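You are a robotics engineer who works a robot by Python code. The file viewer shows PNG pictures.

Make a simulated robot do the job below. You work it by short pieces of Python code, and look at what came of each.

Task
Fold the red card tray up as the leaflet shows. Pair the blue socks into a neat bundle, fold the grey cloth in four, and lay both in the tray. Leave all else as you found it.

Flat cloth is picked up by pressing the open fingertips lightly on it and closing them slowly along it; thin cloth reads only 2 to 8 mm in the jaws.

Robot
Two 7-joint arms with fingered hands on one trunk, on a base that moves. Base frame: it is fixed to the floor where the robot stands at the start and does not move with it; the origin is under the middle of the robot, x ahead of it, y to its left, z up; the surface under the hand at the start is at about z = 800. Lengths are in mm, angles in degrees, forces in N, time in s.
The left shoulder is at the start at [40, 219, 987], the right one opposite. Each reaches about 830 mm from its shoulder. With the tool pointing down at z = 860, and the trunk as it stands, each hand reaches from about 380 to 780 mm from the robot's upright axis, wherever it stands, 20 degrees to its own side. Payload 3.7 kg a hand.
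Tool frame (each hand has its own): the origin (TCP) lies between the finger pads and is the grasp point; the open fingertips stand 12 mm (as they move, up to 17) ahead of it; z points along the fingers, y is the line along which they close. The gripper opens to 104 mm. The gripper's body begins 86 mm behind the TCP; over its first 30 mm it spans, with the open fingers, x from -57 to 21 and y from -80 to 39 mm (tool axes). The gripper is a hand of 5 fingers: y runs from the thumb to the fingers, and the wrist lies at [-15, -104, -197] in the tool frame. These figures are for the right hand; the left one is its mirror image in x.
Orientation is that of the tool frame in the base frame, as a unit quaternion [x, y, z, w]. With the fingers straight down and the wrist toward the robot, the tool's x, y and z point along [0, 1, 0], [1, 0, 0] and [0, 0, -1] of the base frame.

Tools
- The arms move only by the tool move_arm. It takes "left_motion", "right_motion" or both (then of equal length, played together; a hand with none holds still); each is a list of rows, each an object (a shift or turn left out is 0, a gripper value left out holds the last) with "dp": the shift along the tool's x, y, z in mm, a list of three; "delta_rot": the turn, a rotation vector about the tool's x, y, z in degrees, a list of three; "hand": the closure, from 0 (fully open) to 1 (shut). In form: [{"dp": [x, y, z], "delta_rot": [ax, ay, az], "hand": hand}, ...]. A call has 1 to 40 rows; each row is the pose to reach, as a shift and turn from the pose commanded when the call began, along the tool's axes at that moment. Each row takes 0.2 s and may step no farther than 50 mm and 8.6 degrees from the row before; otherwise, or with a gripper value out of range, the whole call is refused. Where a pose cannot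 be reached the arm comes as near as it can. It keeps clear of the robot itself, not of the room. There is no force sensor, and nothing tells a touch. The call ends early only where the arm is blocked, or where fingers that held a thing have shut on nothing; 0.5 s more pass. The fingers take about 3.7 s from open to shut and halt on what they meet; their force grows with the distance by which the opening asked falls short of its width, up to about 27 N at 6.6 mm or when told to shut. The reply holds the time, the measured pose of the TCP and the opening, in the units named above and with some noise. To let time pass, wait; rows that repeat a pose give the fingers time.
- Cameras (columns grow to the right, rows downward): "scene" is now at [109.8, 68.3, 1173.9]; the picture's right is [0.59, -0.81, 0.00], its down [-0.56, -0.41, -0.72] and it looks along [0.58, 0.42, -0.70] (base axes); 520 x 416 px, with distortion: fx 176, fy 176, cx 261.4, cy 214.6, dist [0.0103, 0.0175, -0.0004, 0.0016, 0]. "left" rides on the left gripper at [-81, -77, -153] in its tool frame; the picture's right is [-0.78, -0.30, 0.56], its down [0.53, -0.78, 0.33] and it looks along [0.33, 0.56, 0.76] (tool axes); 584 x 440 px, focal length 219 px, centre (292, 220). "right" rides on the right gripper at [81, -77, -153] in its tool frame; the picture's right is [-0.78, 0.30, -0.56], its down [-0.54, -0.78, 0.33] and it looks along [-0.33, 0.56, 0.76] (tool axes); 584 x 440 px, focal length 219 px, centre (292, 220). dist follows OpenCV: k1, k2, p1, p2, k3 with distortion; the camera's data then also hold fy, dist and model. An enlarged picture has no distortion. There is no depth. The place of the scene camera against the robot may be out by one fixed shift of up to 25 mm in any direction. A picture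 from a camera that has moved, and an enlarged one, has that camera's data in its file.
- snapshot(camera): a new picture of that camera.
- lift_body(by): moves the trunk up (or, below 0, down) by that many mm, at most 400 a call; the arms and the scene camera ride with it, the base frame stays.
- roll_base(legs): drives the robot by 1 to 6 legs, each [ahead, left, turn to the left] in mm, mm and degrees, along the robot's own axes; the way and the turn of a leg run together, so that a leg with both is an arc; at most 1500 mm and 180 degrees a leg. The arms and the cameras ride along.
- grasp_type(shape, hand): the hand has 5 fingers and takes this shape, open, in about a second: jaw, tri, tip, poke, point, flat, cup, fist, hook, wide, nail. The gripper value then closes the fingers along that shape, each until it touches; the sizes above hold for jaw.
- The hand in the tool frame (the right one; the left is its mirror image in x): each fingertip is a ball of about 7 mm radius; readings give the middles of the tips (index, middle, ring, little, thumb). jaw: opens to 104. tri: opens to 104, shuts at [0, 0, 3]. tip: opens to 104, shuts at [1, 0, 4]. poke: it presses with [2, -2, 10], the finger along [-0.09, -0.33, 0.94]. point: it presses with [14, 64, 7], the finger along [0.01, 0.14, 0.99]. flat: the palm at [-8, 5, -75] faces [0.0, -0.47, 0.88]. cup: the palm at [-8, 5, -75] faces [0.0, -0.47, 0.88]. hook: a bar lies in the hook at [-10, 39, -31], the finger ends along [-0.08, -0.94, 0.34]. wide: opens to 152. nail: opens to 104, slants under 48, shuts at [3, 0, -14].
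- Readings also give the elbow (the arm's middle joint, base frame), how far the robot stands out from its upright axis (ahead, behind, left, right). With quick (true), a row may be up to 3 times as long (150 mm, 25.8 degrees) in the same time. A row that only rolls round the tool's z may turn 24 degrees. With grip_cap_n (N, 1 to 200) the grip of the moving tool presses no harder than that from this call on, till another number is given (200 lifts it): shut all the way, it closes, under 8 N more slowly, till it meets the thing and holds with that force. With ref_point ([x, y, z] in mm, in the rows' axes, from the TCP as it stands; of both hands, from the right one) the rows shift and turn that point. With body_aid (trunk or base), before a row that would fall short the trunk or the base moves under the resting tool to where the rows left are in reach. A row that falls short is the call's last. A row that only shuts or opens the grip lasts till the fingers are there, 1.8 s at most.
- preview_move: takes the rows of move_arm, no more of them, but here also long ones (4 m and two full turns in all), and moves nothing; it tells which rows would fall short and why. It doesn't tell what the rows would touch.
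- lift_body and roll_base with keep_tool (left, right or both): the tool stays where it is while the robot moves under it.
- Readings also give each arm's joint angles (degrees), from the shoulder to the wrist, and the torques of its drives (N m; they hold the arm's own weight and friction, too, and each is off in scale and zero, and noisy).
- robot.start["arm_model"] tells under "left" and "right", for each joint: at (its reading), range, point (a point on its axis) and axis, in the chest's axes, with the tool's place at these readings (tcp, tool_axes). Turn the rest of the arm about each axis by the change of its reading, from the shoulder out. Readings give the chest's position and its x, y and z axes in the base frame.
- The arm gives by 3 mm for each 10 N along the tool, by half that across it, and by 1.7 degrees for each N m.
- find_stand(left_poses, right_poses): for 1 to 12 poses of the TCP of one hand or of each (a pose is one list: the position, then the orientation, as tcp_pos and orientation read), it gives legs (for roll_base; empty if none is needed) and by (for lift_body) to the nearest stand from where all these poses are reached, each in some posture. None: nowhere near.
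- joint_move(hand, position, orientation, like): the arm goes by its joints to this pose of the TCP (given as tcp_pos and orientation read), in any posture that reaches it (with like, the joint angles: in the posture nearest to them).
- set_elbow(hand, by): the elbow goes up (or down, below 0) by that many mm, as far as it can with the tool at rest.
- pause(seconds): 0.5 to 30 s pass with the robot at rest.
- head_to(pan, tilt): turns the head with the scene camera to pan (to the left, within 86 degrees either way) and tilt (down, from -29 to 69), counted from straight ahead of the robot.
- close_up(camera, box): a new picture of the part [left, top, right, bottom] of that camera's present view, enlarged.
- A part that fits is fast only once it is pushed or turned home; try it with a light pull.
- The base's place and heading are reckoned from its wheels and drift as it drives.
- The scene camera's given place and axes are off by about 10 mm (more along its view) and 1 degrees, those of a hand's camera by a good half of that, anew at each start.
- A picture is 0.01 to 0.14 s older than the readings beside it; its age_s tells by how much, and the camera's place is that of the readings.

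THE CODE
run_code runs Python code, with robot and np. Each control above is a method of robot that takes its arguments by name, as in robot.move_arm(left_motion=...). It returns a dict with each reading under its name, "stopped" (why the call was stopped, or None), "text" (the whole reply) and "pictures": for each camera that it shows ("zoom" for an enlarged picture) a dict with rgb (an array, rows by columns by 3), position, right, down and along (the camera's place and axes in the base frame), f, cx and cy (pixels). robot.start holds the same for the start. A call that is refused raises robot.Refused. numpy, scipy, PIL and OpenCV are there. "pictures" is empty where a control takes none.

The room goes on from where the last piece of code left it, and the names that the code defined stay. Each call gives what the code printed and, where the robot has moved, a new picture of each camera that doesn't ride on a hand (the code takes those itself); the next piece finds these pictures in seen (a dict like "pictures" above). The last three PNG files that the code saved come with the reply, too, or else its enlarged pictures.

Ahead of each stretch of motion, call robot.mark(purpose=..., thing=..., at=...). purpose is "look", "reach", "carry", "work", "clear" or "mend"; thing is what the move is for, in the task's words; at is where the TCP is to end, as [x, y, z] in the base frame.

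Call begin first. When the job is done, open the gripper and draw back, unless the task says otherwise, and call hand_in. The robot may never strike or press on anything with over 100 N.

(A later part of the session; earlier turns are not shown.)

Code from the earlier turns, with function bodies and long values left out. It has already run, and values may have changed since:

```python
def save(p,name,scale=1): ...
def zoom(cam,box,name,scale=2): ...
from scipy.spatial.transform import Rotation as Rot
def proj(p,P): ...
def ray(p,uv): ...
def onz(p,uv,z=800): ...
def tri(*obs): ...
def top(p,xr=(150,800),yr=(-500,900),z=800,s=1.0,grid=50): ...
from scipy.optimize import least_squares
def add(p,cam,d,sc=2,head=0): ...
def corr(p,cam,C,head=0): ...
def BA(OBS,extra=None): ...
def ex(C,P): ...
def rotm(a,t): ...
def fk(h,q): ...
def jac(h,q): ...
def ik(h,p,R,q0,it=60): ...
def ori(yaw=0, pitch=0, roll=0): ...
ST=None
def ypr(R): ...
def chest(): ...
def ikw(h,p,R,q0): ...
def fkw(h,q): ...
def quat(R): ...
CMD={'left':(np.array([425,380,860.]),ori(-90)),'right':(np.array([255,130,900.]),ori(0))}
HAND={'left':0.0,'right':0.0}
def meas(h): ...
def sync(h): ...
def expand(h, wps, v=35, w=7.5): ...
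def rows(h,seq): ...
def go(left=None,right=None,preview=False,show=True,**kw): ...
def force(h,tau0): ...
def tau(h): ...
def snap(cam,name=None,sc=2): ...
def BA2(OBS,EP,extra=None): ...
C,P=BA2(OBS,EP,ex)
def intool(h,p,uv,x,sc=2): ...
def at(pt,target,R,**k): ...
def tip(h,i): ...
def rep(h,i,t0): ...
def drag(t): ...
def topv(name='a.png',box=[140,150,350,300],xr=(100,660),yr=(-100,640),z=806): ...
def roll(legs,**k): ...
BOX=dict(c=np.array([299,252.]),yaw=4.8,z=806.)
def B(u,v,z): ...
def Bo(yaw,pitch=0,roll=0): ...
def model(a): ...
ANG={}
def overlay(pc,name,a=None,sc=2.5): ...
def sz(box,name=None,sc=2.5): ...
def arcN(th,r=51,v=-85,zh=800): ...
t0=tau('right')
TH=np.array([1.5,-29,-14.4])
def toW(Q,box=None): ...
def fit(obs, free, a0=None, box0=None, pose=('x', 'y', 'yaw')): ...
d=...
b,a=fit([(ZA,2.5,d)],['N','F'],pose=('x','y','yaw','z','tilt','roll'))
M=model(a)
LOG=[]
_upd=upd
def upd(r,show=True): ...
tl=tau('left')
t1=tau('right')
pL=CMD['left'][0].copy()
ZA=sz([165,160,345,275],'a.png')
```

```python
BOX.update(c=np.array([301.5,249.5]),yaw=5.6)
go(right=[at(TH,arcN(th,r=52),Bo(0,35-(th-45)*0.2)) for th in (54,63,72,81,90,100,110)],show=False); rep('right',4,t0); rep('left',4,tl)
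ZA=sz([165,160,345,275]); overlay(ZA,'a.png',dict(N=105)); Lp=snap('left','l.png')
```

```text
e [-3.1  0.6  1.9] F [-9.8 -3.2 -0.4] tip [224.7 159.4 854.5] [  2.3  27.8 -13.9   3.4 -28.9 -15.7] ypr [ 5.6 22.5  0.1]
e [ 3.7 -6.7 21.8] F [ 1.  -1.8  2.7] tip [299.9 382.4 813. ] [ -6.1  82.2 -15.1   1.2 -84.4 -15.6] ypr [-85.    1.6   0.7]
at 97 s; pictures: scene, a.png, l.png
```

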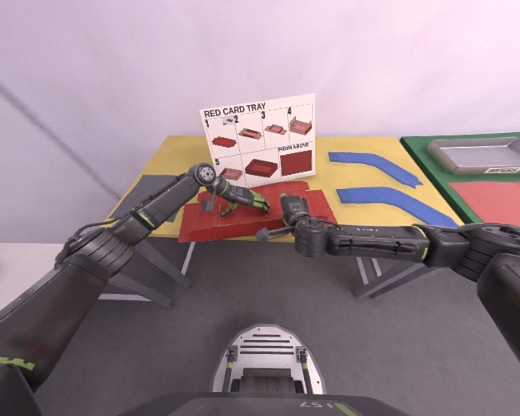

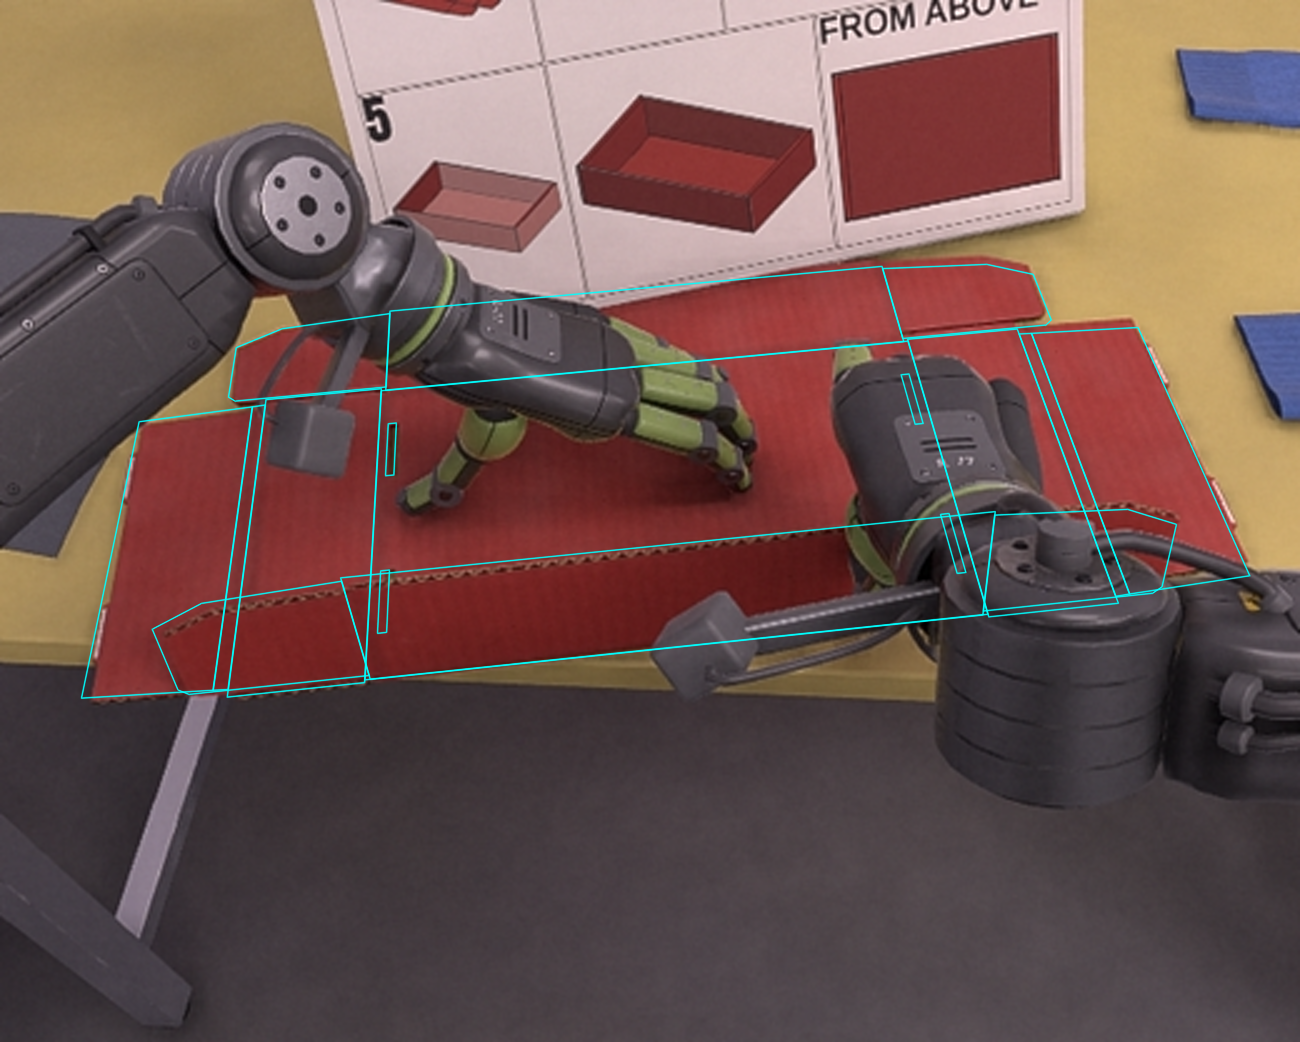

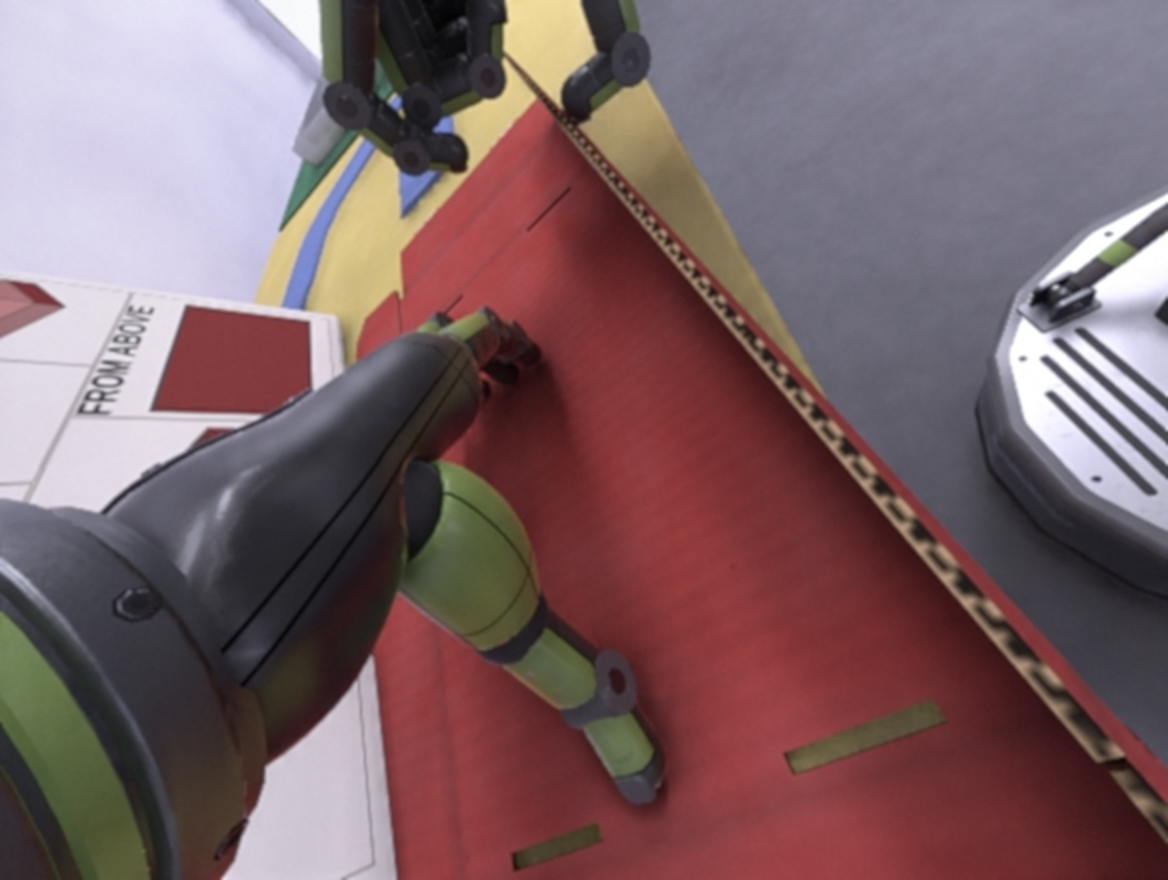

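```python
BOX.update(c=np.array([304,249.5]),yaw=6.6)
go(right=[at(TH,arcN(th,r=51),Bo(0,22-(th-110)*0.2)) for th in (114,122,130)],show=False); rep('right',4,t0)
Z1b=sz([165,160,345,275]); overlay(Z1b,'a.png',dict(N=125))
go(right=[at(TH,arcN(th,r=51),Bo(0,20)) for th in (115,100,85,70)],show=False); rep('right',4,t0)
ZA=sz([165,160,345,275]); overlay(ZA,'b.png',dict(N=90)); Lp=snap('left','l.png')
```

```text
e [-3.2  2.   3.4] F [-8.9 -2.4  0.3] tip [244.7 162.5 847.3] [  2.3  27.8 -13.9   4.6 -29.6 -14.3] ypr [ 6.5 18.2  0.2]
e [-1.4 -0.2  0. ] F [-4.2 -1.4  1.2] tip [196.2 153.7 845.4] [  2.3  27.8 -13.9   3.6 -28.7 -14.4] ypr [ 6.1 19.9  0.2]
at 100 s; pictures: scene, a.png, b.png, l.png
```

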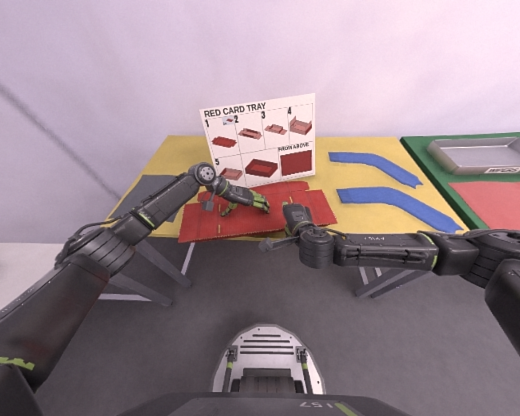

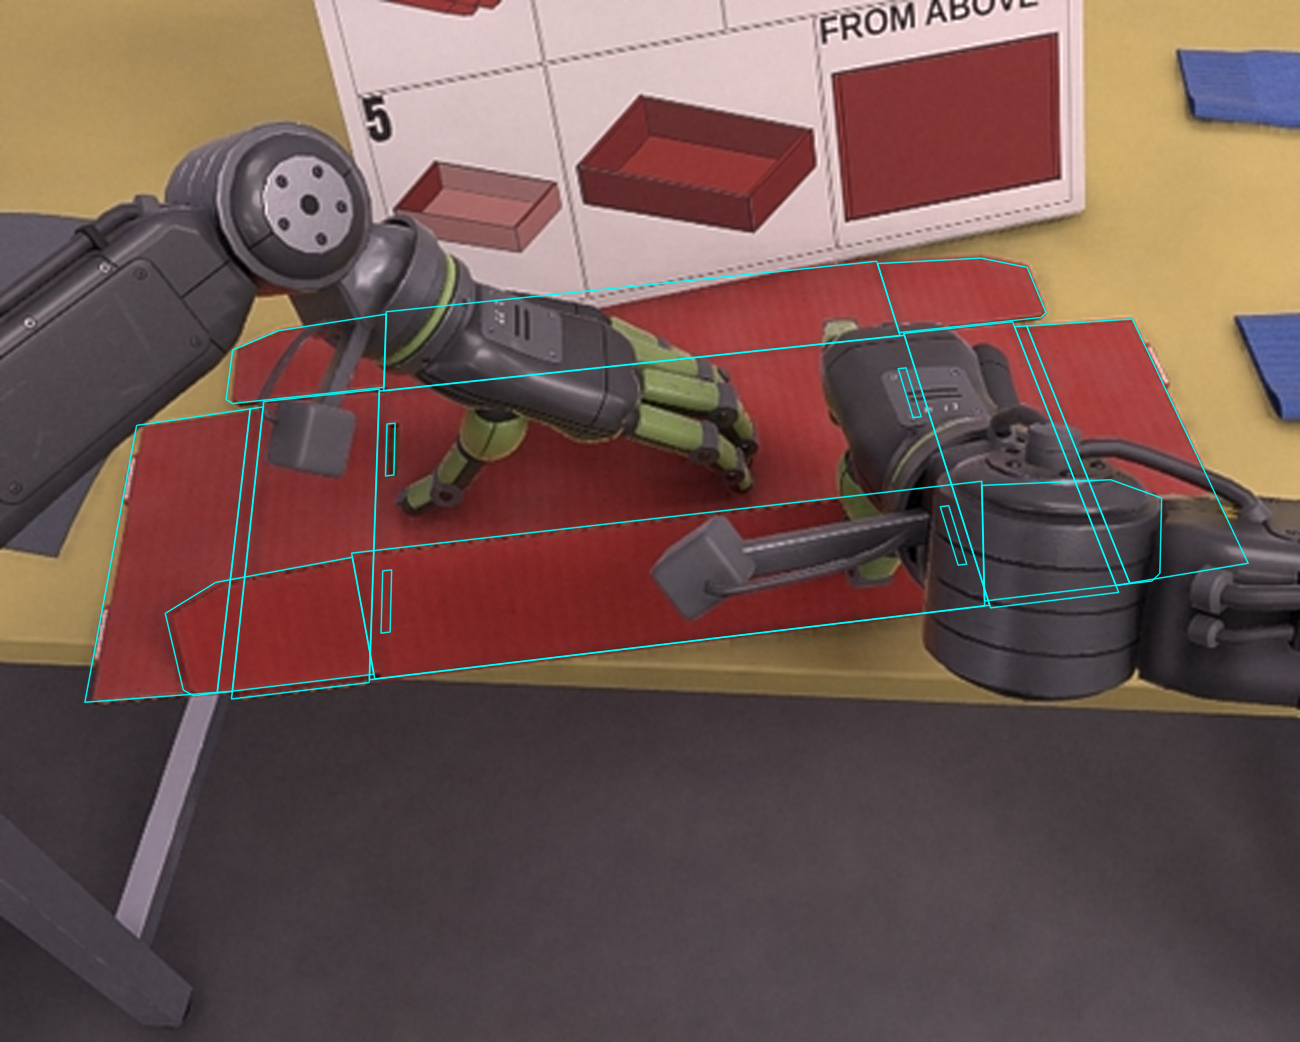

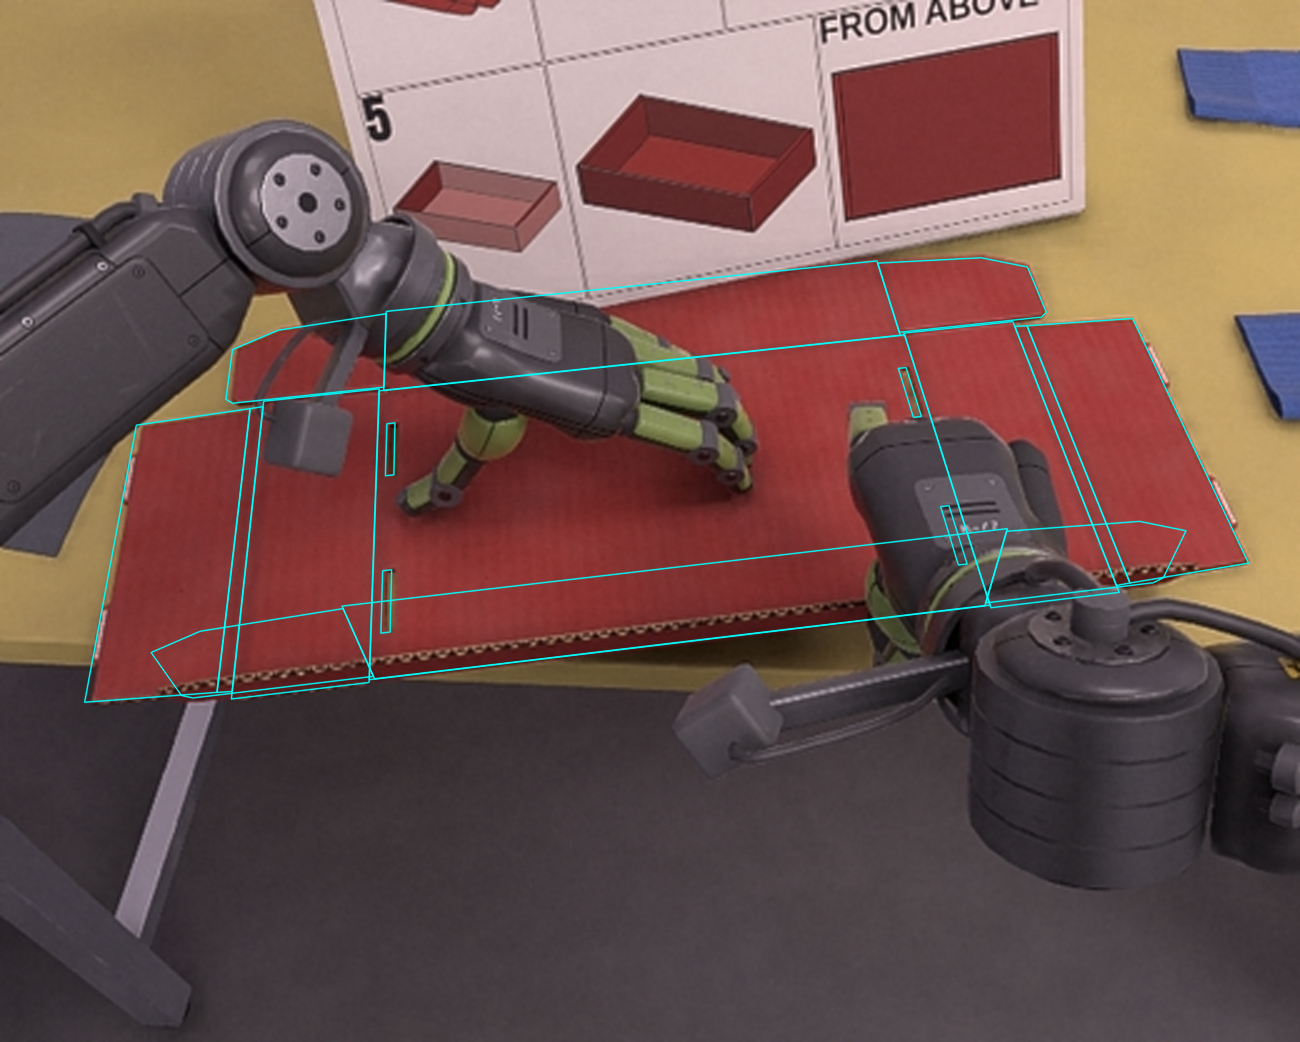

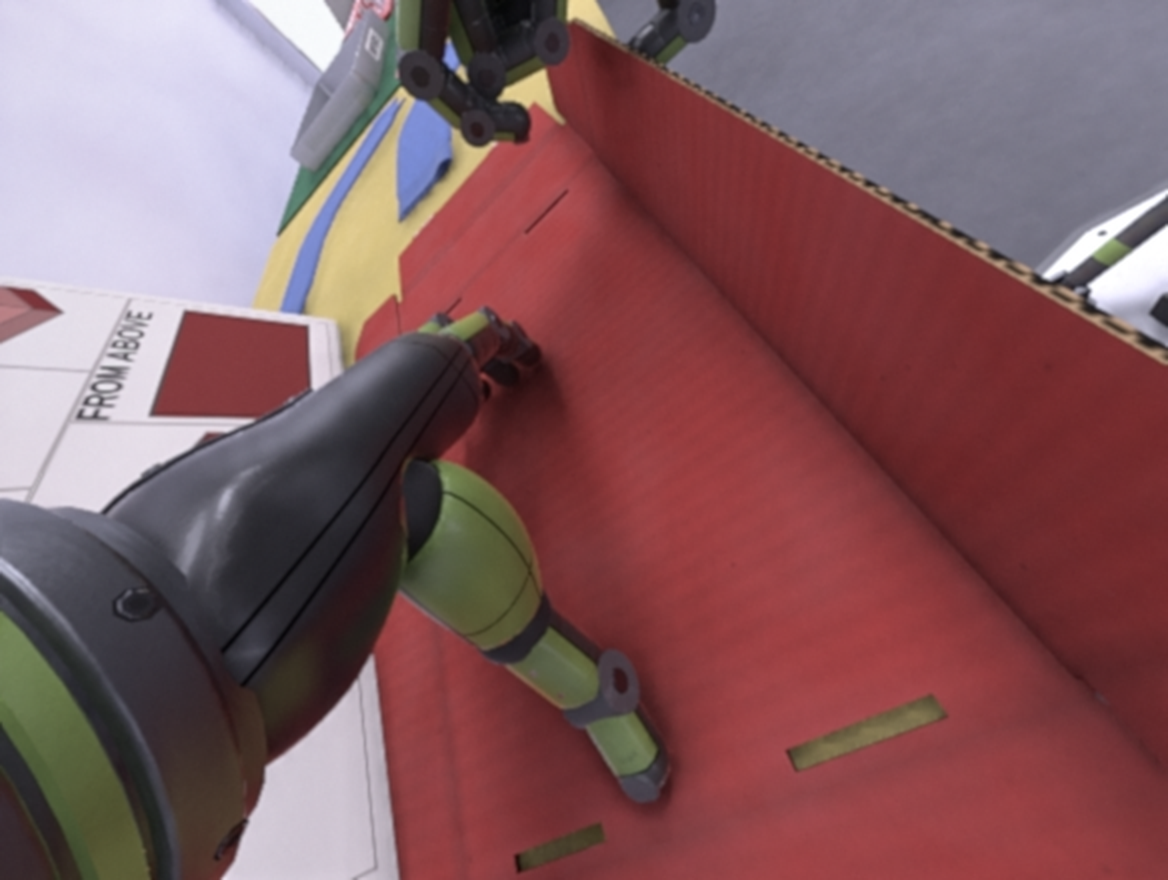

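```python
go(right=[at(TH,arcN(th,r=51),Bo(0,24)) for th in (58,46,34)],show=False); rep('right',4,t0)
ZA=sz([165,160,345,275],'b.png'); Lp=snap('left','l.png')
```

```text
e [-1.7  0.3  1. ] F [-3.8 -1.8  3. ] tip [174.3 148.8 823.2] [  2.3  27.8 -13.9   0.7 -28.8 -14.7] ypr [ 6.1 24.   0.2]
at 101 s; pictures: scene, b.png, l.png
```

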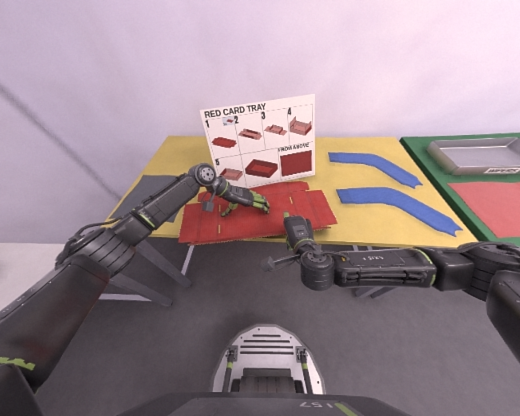

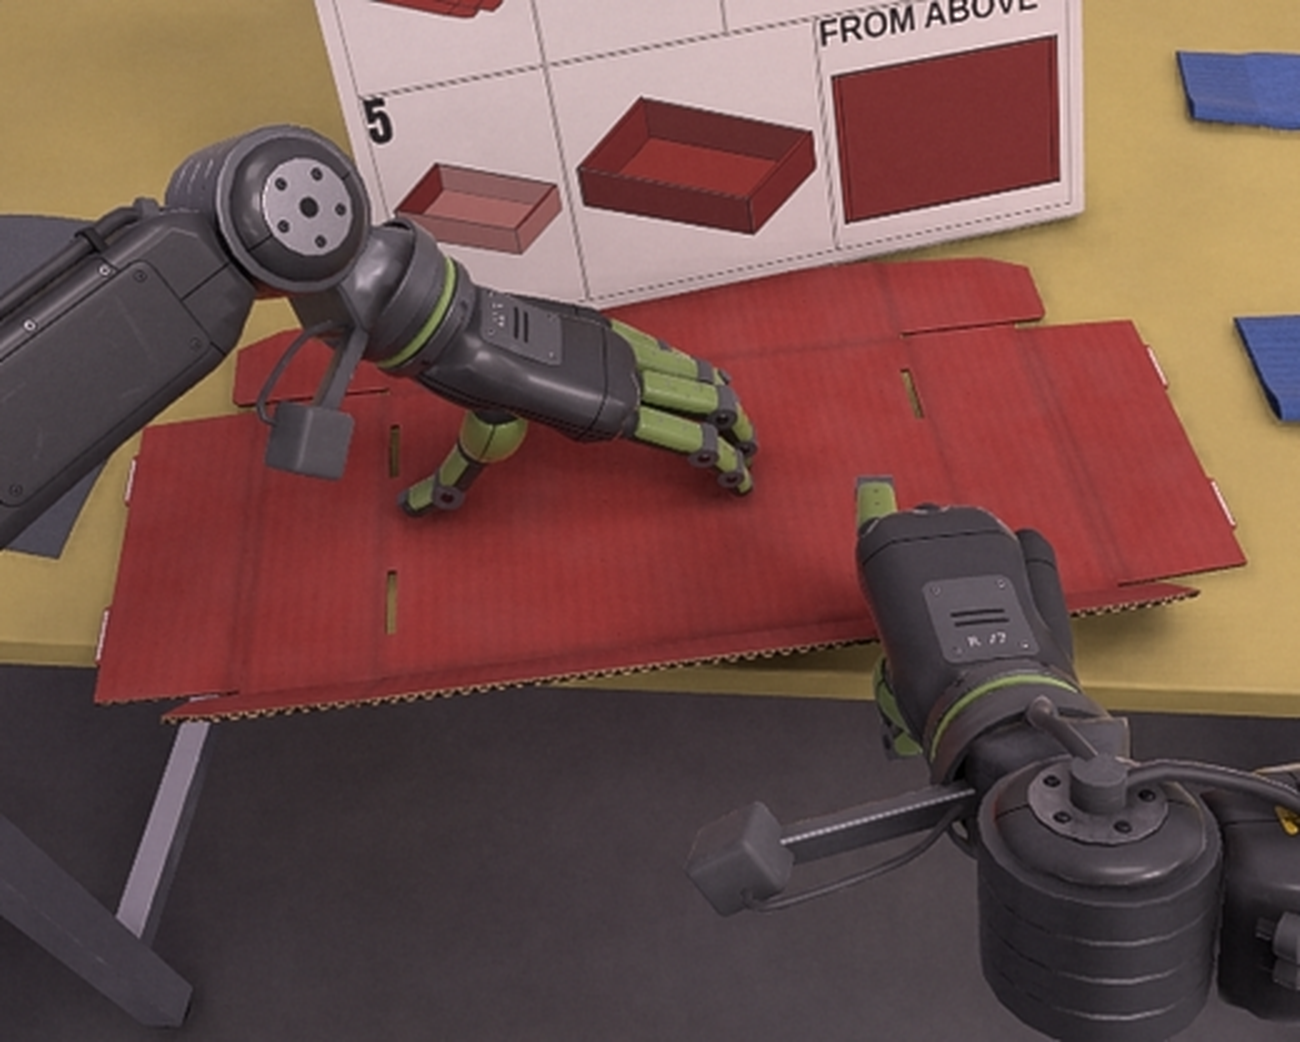

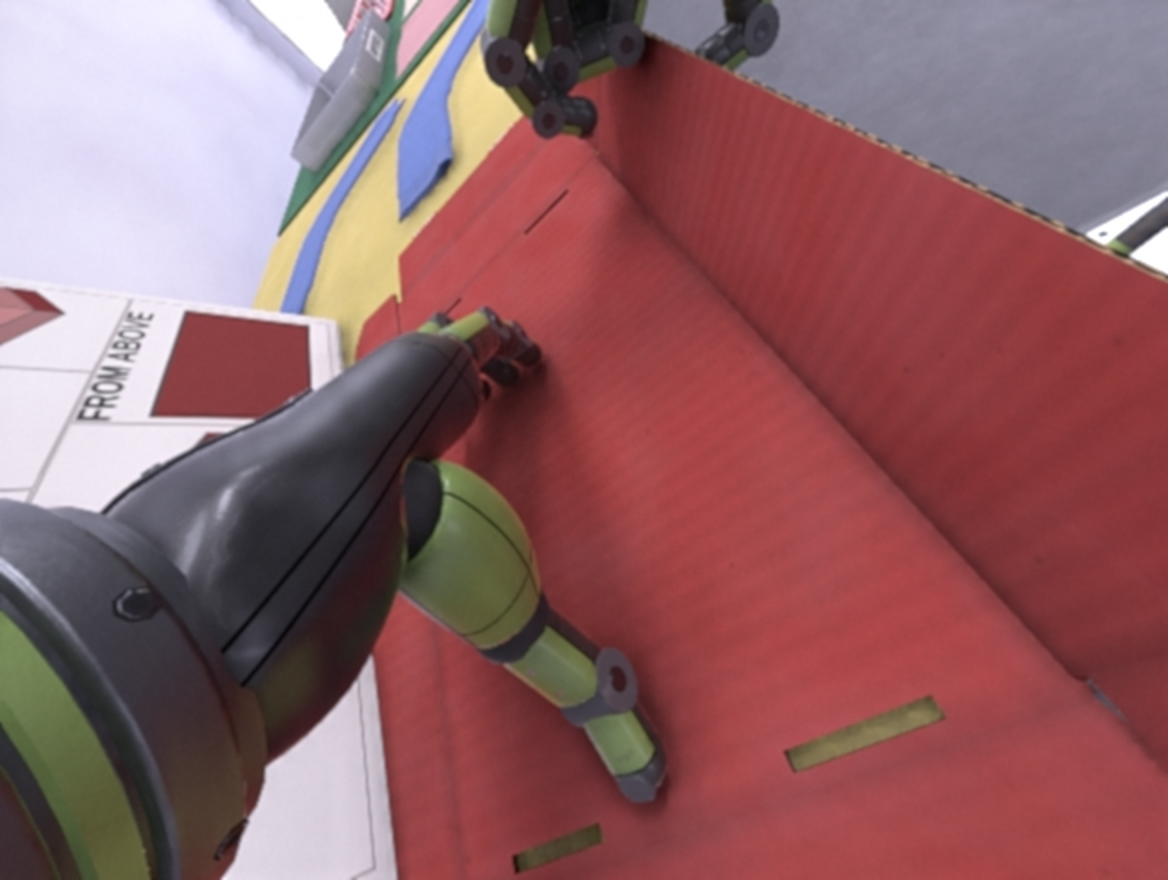

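```python
d={('slotLn',0):(397,570),('slotLn',1):(396,633),('slotLf',1):(399,425),('slotLf',0):(398,477),('slotRf',1):(901,369),('slotRf',0):(915,418),
('iL',2):(144,427),('iL',3):(94,701),('iR',2):(1130,320),('iR',3):(1246,564),('eNL',3):(162,717),('eNR',3):(1200,591),('eFL',3):(238,350),('eFR',3):(1027,267),('eFR',4):(980,258)}
b,a=fit([(ZA,2.5,d)],['N'],a0=dict(N=55))
BOX.update(b)
Zq=zoom('left',[270,0,400,90],'a.png')
```

```text
rms px 2.08 {'c': [304.7, 247.5], 'yaw': 6.7, 'z': 806.0} {'N': 52.3}
at 101 s; pictures: a.png
```

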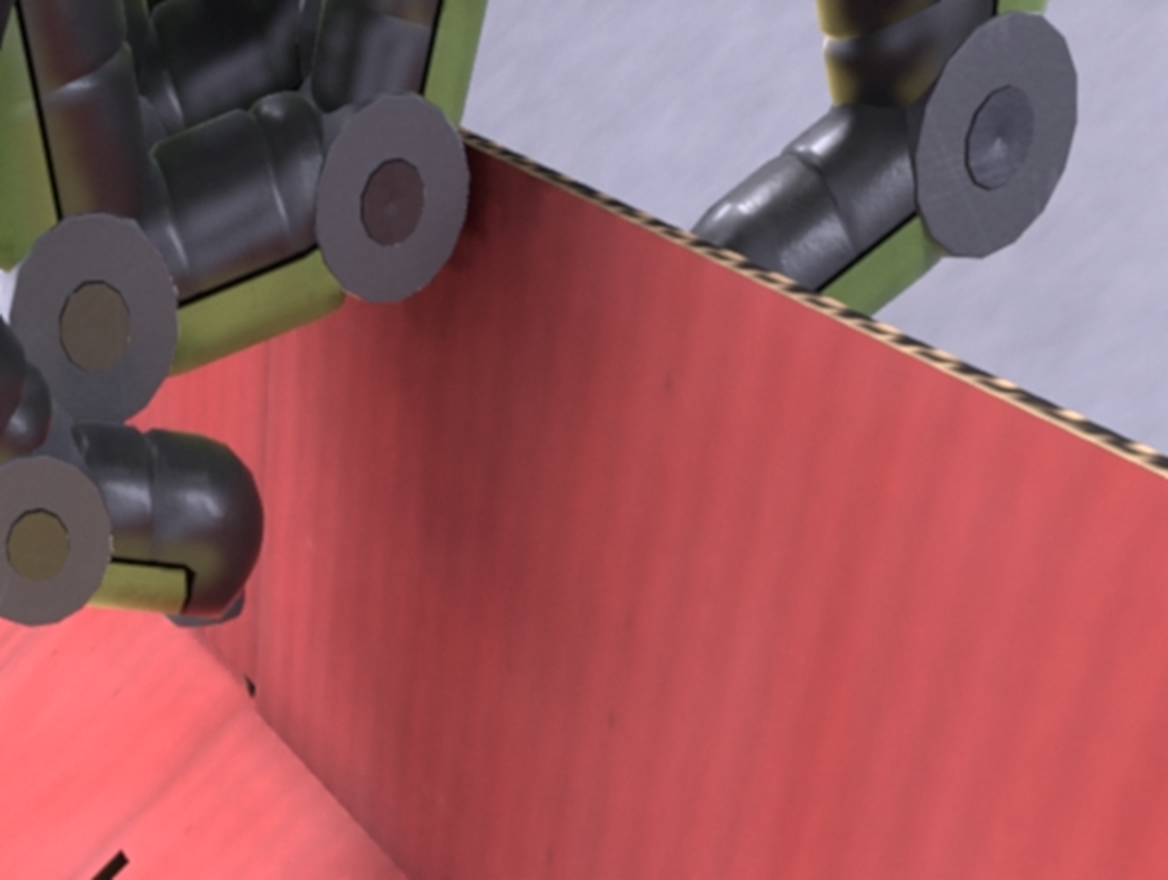

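```python
robot.mark(purpose='work',thing='near long wall of the red card tray',at=B(-20,-85,820).tolist())
wp=[at(TH,arcN(th,r=52),Bo(0,np.interp(th,[50,170],[25,14]))) for th in (50,66,82,98,112,126,140,152,162,170)]
go(right=wp+[dict(n=3)],show=False); rep('right',4,t0)
Z1b=sz([165,160,345,275]); overlay(Z1b,'a.png',dict(N=165)); Lp=snap('left','c.png')
go(right=[at(TH,arcN(th,r=53),Bo(0,16)) for th in (155,140,125,110,95,82,72)],show=False); rep('right',4,t0)
ZA=sz([165,160,345,275]); overlay(ZA,'b.png',dict(N=90))
```

```text
e [-3.5  1.  15.4] F [-14.   -6.5  21.3] tip [270.6 158.3 834.6] [  2.3  27.8 -13.9   0.5 -27.2 -16.4] ypr [ 6.7 14.3  0.1]
e [-0.3  0.8 -0.3] F [-3.7 -1.6  1. ] tip [198.  150.6 847.8] [  2.3  27.8 -13.9   1.9 -30.  -15. ] ypr [ 6.6 16.2  0.3]
at 106 s; pictures: scene, a.png, c.png, b.png
```

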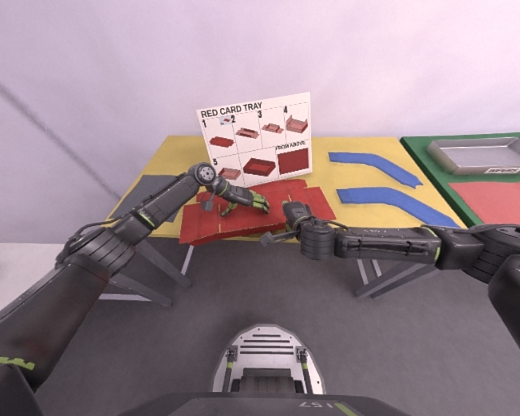

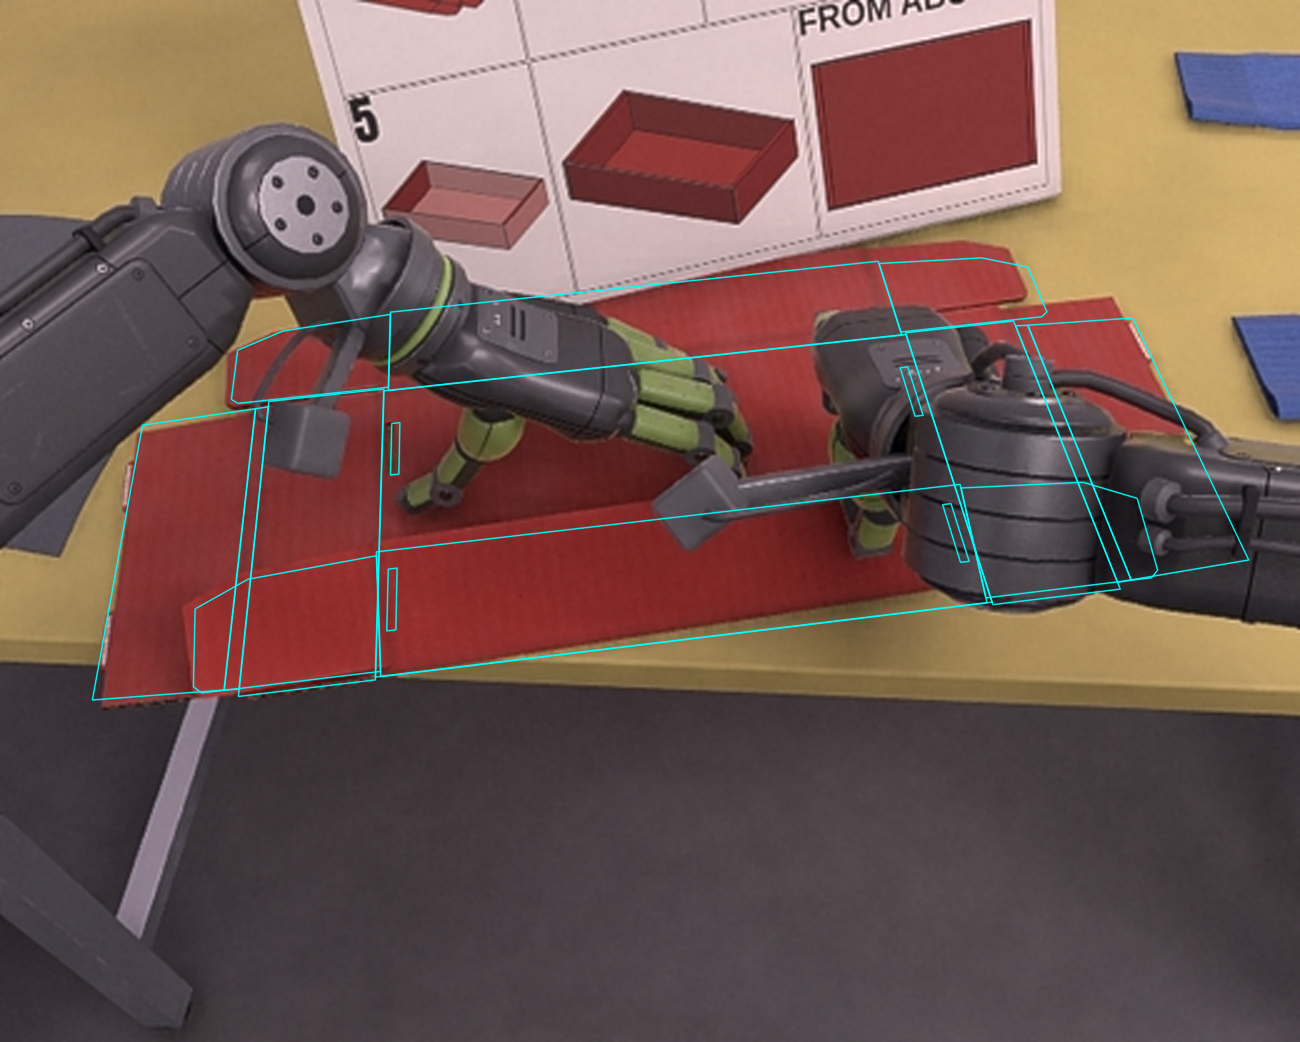

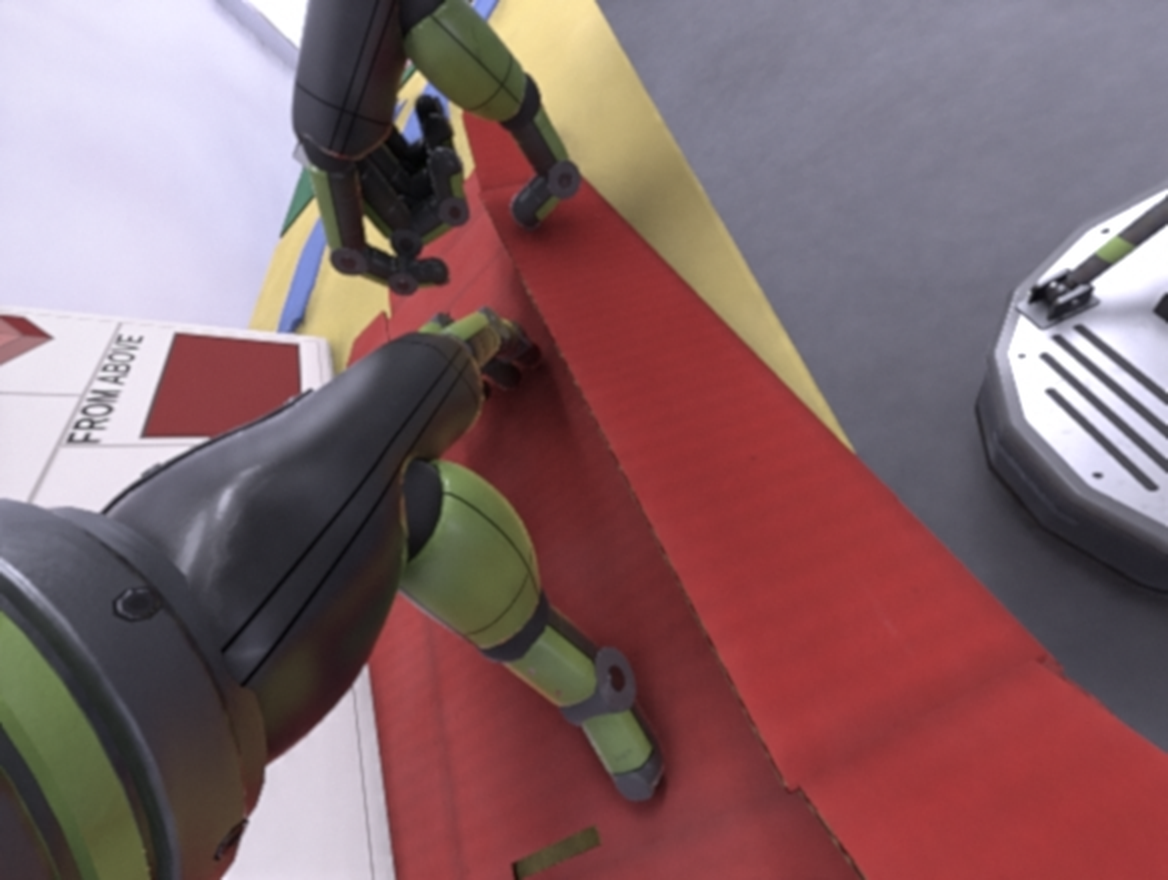

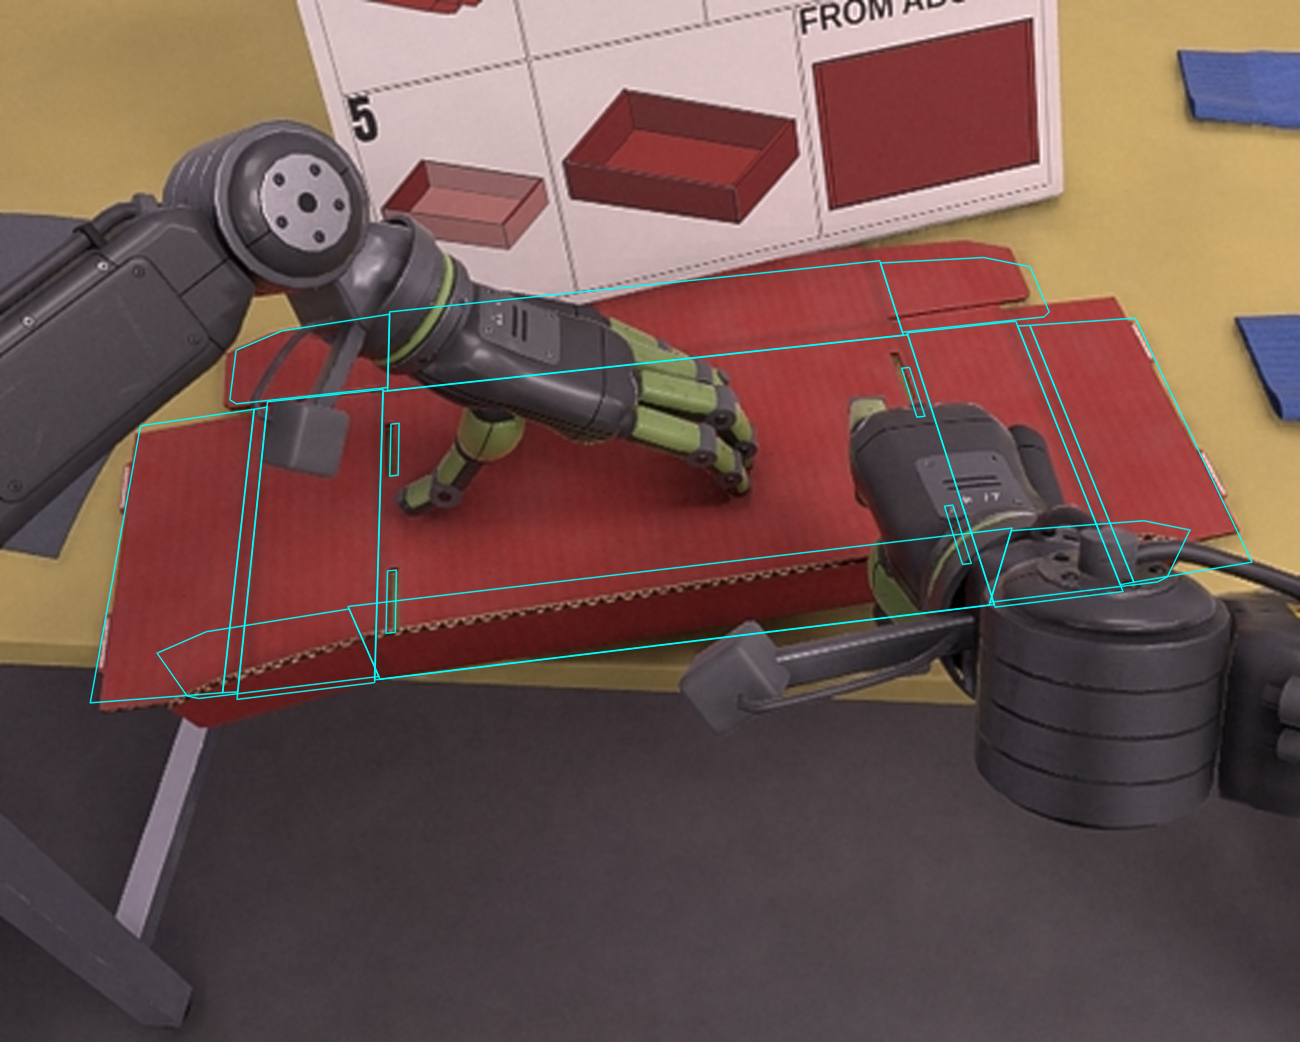

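```python
ZA=sz([165,160,345,275],'b.png')
_model=model
LEAF=dict(bl=np.array([125.9,138.2,-1.]),br=np.array([177.7,-279.8,0.]))
def model(a):
    M=_model(a); d=LEAF['br']-LEAF['bl']; d[2]=0; d/=np.linalg.norm(d); n=np.array([-d[1],d[0],0]); up=133*n+[0,0,266]
    if a.get('leaf',1): M['leaf']=np.array([LEAF['bl'],LEAF['br'],LEAF['br']+up,LEAF['bl']+up])
    return M
d={('slotLn',0):(397,570),('slotLf',1):(396,424),('slotRf',1):(891,353),('iL',2):(139,430),('iL',3):(100,710),('iR',2):(1114,297),('iR',3):(1238,532),('eFL',3):(227,354),('eFR',3):(1011,248),('eFR',4):(965,241),('leaf',1):(1063,192),('N',2):(358,639)}
b,a=fit([(ZA,2.5,d)],['N'],a0=dict(N=77)); BOX.update(b); ANG.update(N=a['N'],eNL=-10)
Zc=sz([165,80,345,275]); overlay(Zc,'a.png')
LF=toW(model(ANG)['leaf']); print(LF)
```

```text
rms px 2.47 {'c': [311.8, 248.4], 'yaw': 9.1, 'z': 806.0} {'N': 74.4}
[[ 414.2  404.8  805. ]
 [ 531.5    0.3  806. ]
 [ 659.2   37.3 1072. ]
 [ 542.   441.8 1071. ]]
at 106 s; pictures: b.png, a.png
```

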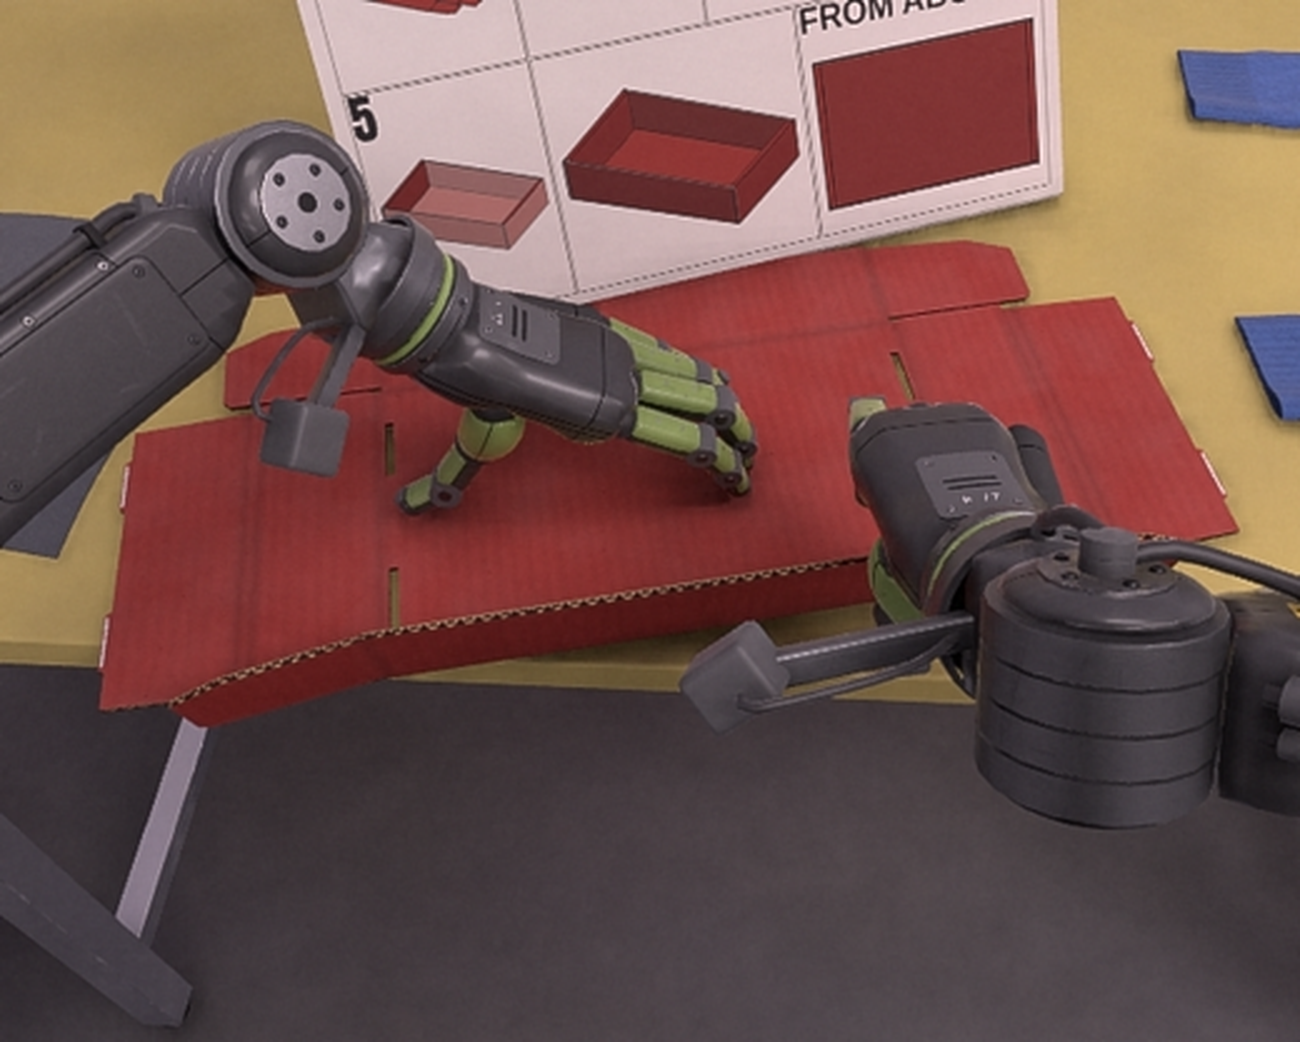

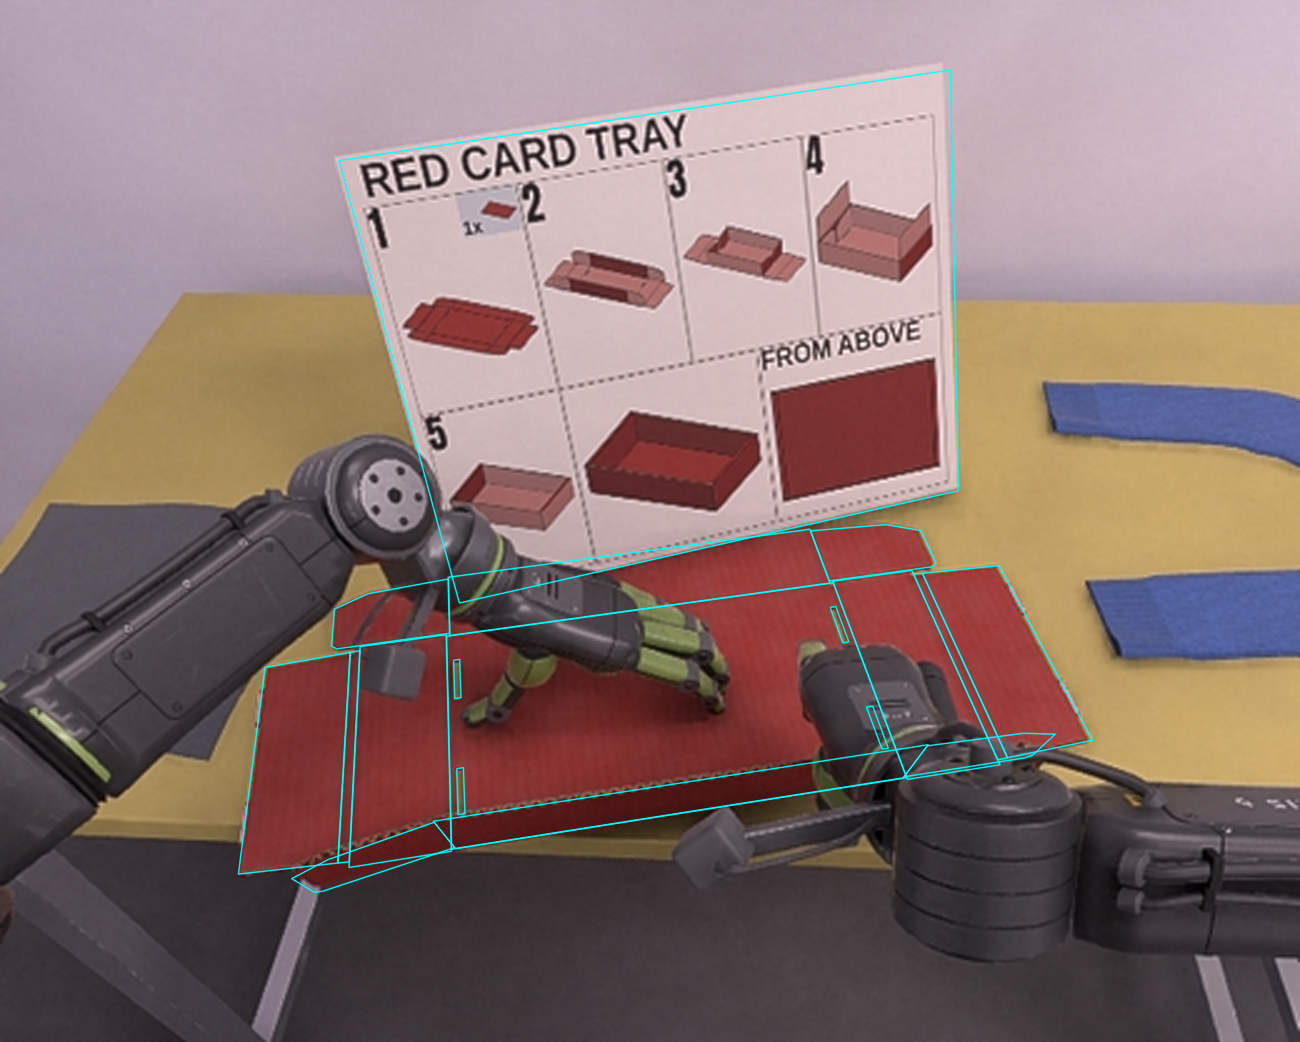

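```python
dL=LF[1]-LF[0]; dL[2]=0; dL/=np.linalg.norm(dL); nL=np.array([-dL[1],dL[0],0]); eL=0.447*nL+[0,0,0.894]; mL=0.894*nL-np.array([0,0,0.447])
RLg=Rot.from_matrix(np.array([-eL,mL,dL]).T).as_matrix()
edge=LF[0]+eL*125+mL*1.5+[0,0,4]
pL=meas('left')[0]
wl=[dict(p=[pL[0],pL[1],815],v=15),dict(p=[pL[0],pL[1]+10,880],v=35),dict(p=[370,520,930],R=RLg,g=0.5),dict(p=edge-dL*55,v=30)]
print(edge)
wr=[at(TH,arcN(66,r=56),Bo(0,16)),at(TH,arcN(70,r=95),Bo(0,16),v=20),dict(p=B(-40,-90,910),R=Bo(10,15),n=8)]
go(left=wl+[dict(p=edge+dL*15)],right=wr,preview=True)
q=np.array(ST['left_joint angles'])
for p,R,g in expand('left',wl)[::3]:
    s=ikw('left',p,R,q); q=s[0]; print(p,q.round(0),round(s[1],1))
```

```text
[469.2 420.7 920.1]
every row is in reach
left fingertips at the last pose, as now bent (base frame): [[544.0, 440.0, 897.0], [540.0, 437.0, 881.0], [530.0, 438.0, 866.0], [512.0, 453.0, 853.0], [398.0, 402.0, 966.0]]
right fingertips at the last pose, as now bent (base frame): [[307.0, 163.0, 931.0], [273.0, 140.0, 955.0], [274.0, 123.0, 962.0], [275.0, 112.0, 967.0], [255.0, 145.0, 917.0]]
[304.  302.6 790.3] [ 57.  24. -60.  66.  87. -68. -58.] 0.0
[306.7 303.9 847.5] [ 62.  27. -61.  70.  90. -72. -53.] 0.0
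[313. 330. 885.] [ 63.  30. -55.  67.  97. -75. -47.] 0.0
[322.5 361.7 892.5] [ 58.  31. -44.  60. 102. -77. -39.] 0.0
[332.  393.3 900. ] [ 52.  31. -32.  56. 103. -78. -29.] 0.0
[341.5 425.  907.5] [ 46.  31. -19.  55. 102. -76. -15.] 0.0
[351.  456.7 915. ] [ 39.  31.  -8.  58.  99. -73.   2.] 0.0
[360.5 488.3 922.5] [ 32.  31.   1.  64.  95. -67.  22.] 0.0
[370. 520. 930.] [ 26.  31.   5.  72.  89. -60.  47.] 0.0
[432.9 485.2 922.6] [ 39.  24.   1.  56.  84. -58.  41.] 0.0
at 106 s; pictures: scene
```

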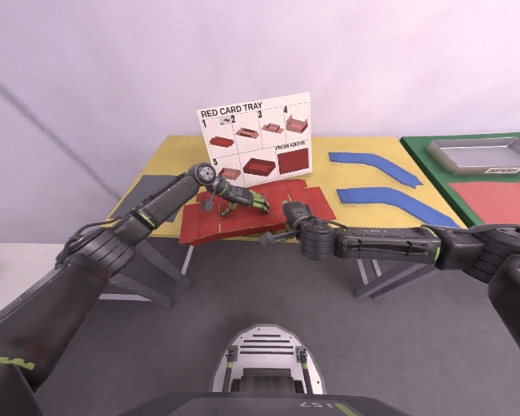

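```python
wl[2]['p']=[350,525,930]
robot.mark(purpose='reach',thing='leaflet (its foot clamps the far wall)',at=(edge+dL*15).tolist())
go(left=wl,right=wr)
r=upd(robot.grasp_type(shape='poke',hand='right'),False); HAND['right']=0; print(r['right_fingertips'],r['left_fingertips'])
Lp=snap('left','l.png'); Zc=sz([165,80,345,275]); overlay(Zc,'a.png')
```

```text
left [455.3 473.5 927.1] err [ 1.4 -0.1  7. ] ypr [ 15.  -26.7 -91.9] w 75.3 q [ 50.  37. -41.  50. 127. -40.  32.]
right [286.3 153.9 910. ] err [-0.2  0.7  0. ] ypr [18.8 15.1 -0.1] w 42.6 q [ 75.  40. -87. 115.  30. -62.  68.]
t 112.6
[[2.5, -3.5, 0.7], [-9.1, -3.6, -44.6], [-25.3, -6.6, -49.2], [-38.0, -9.4, -56.5], [15.8, 3.7, -37.3]] [[-6.0, 45.5, 3.8], [10.8, 44.6, 4.2], [27.0, 46.2, 0.0], [41.7, 47.1, -13.9], [-0.2, -46.4, 2.8]]
at 114 s; pictures: scene, l.png, a.png
```

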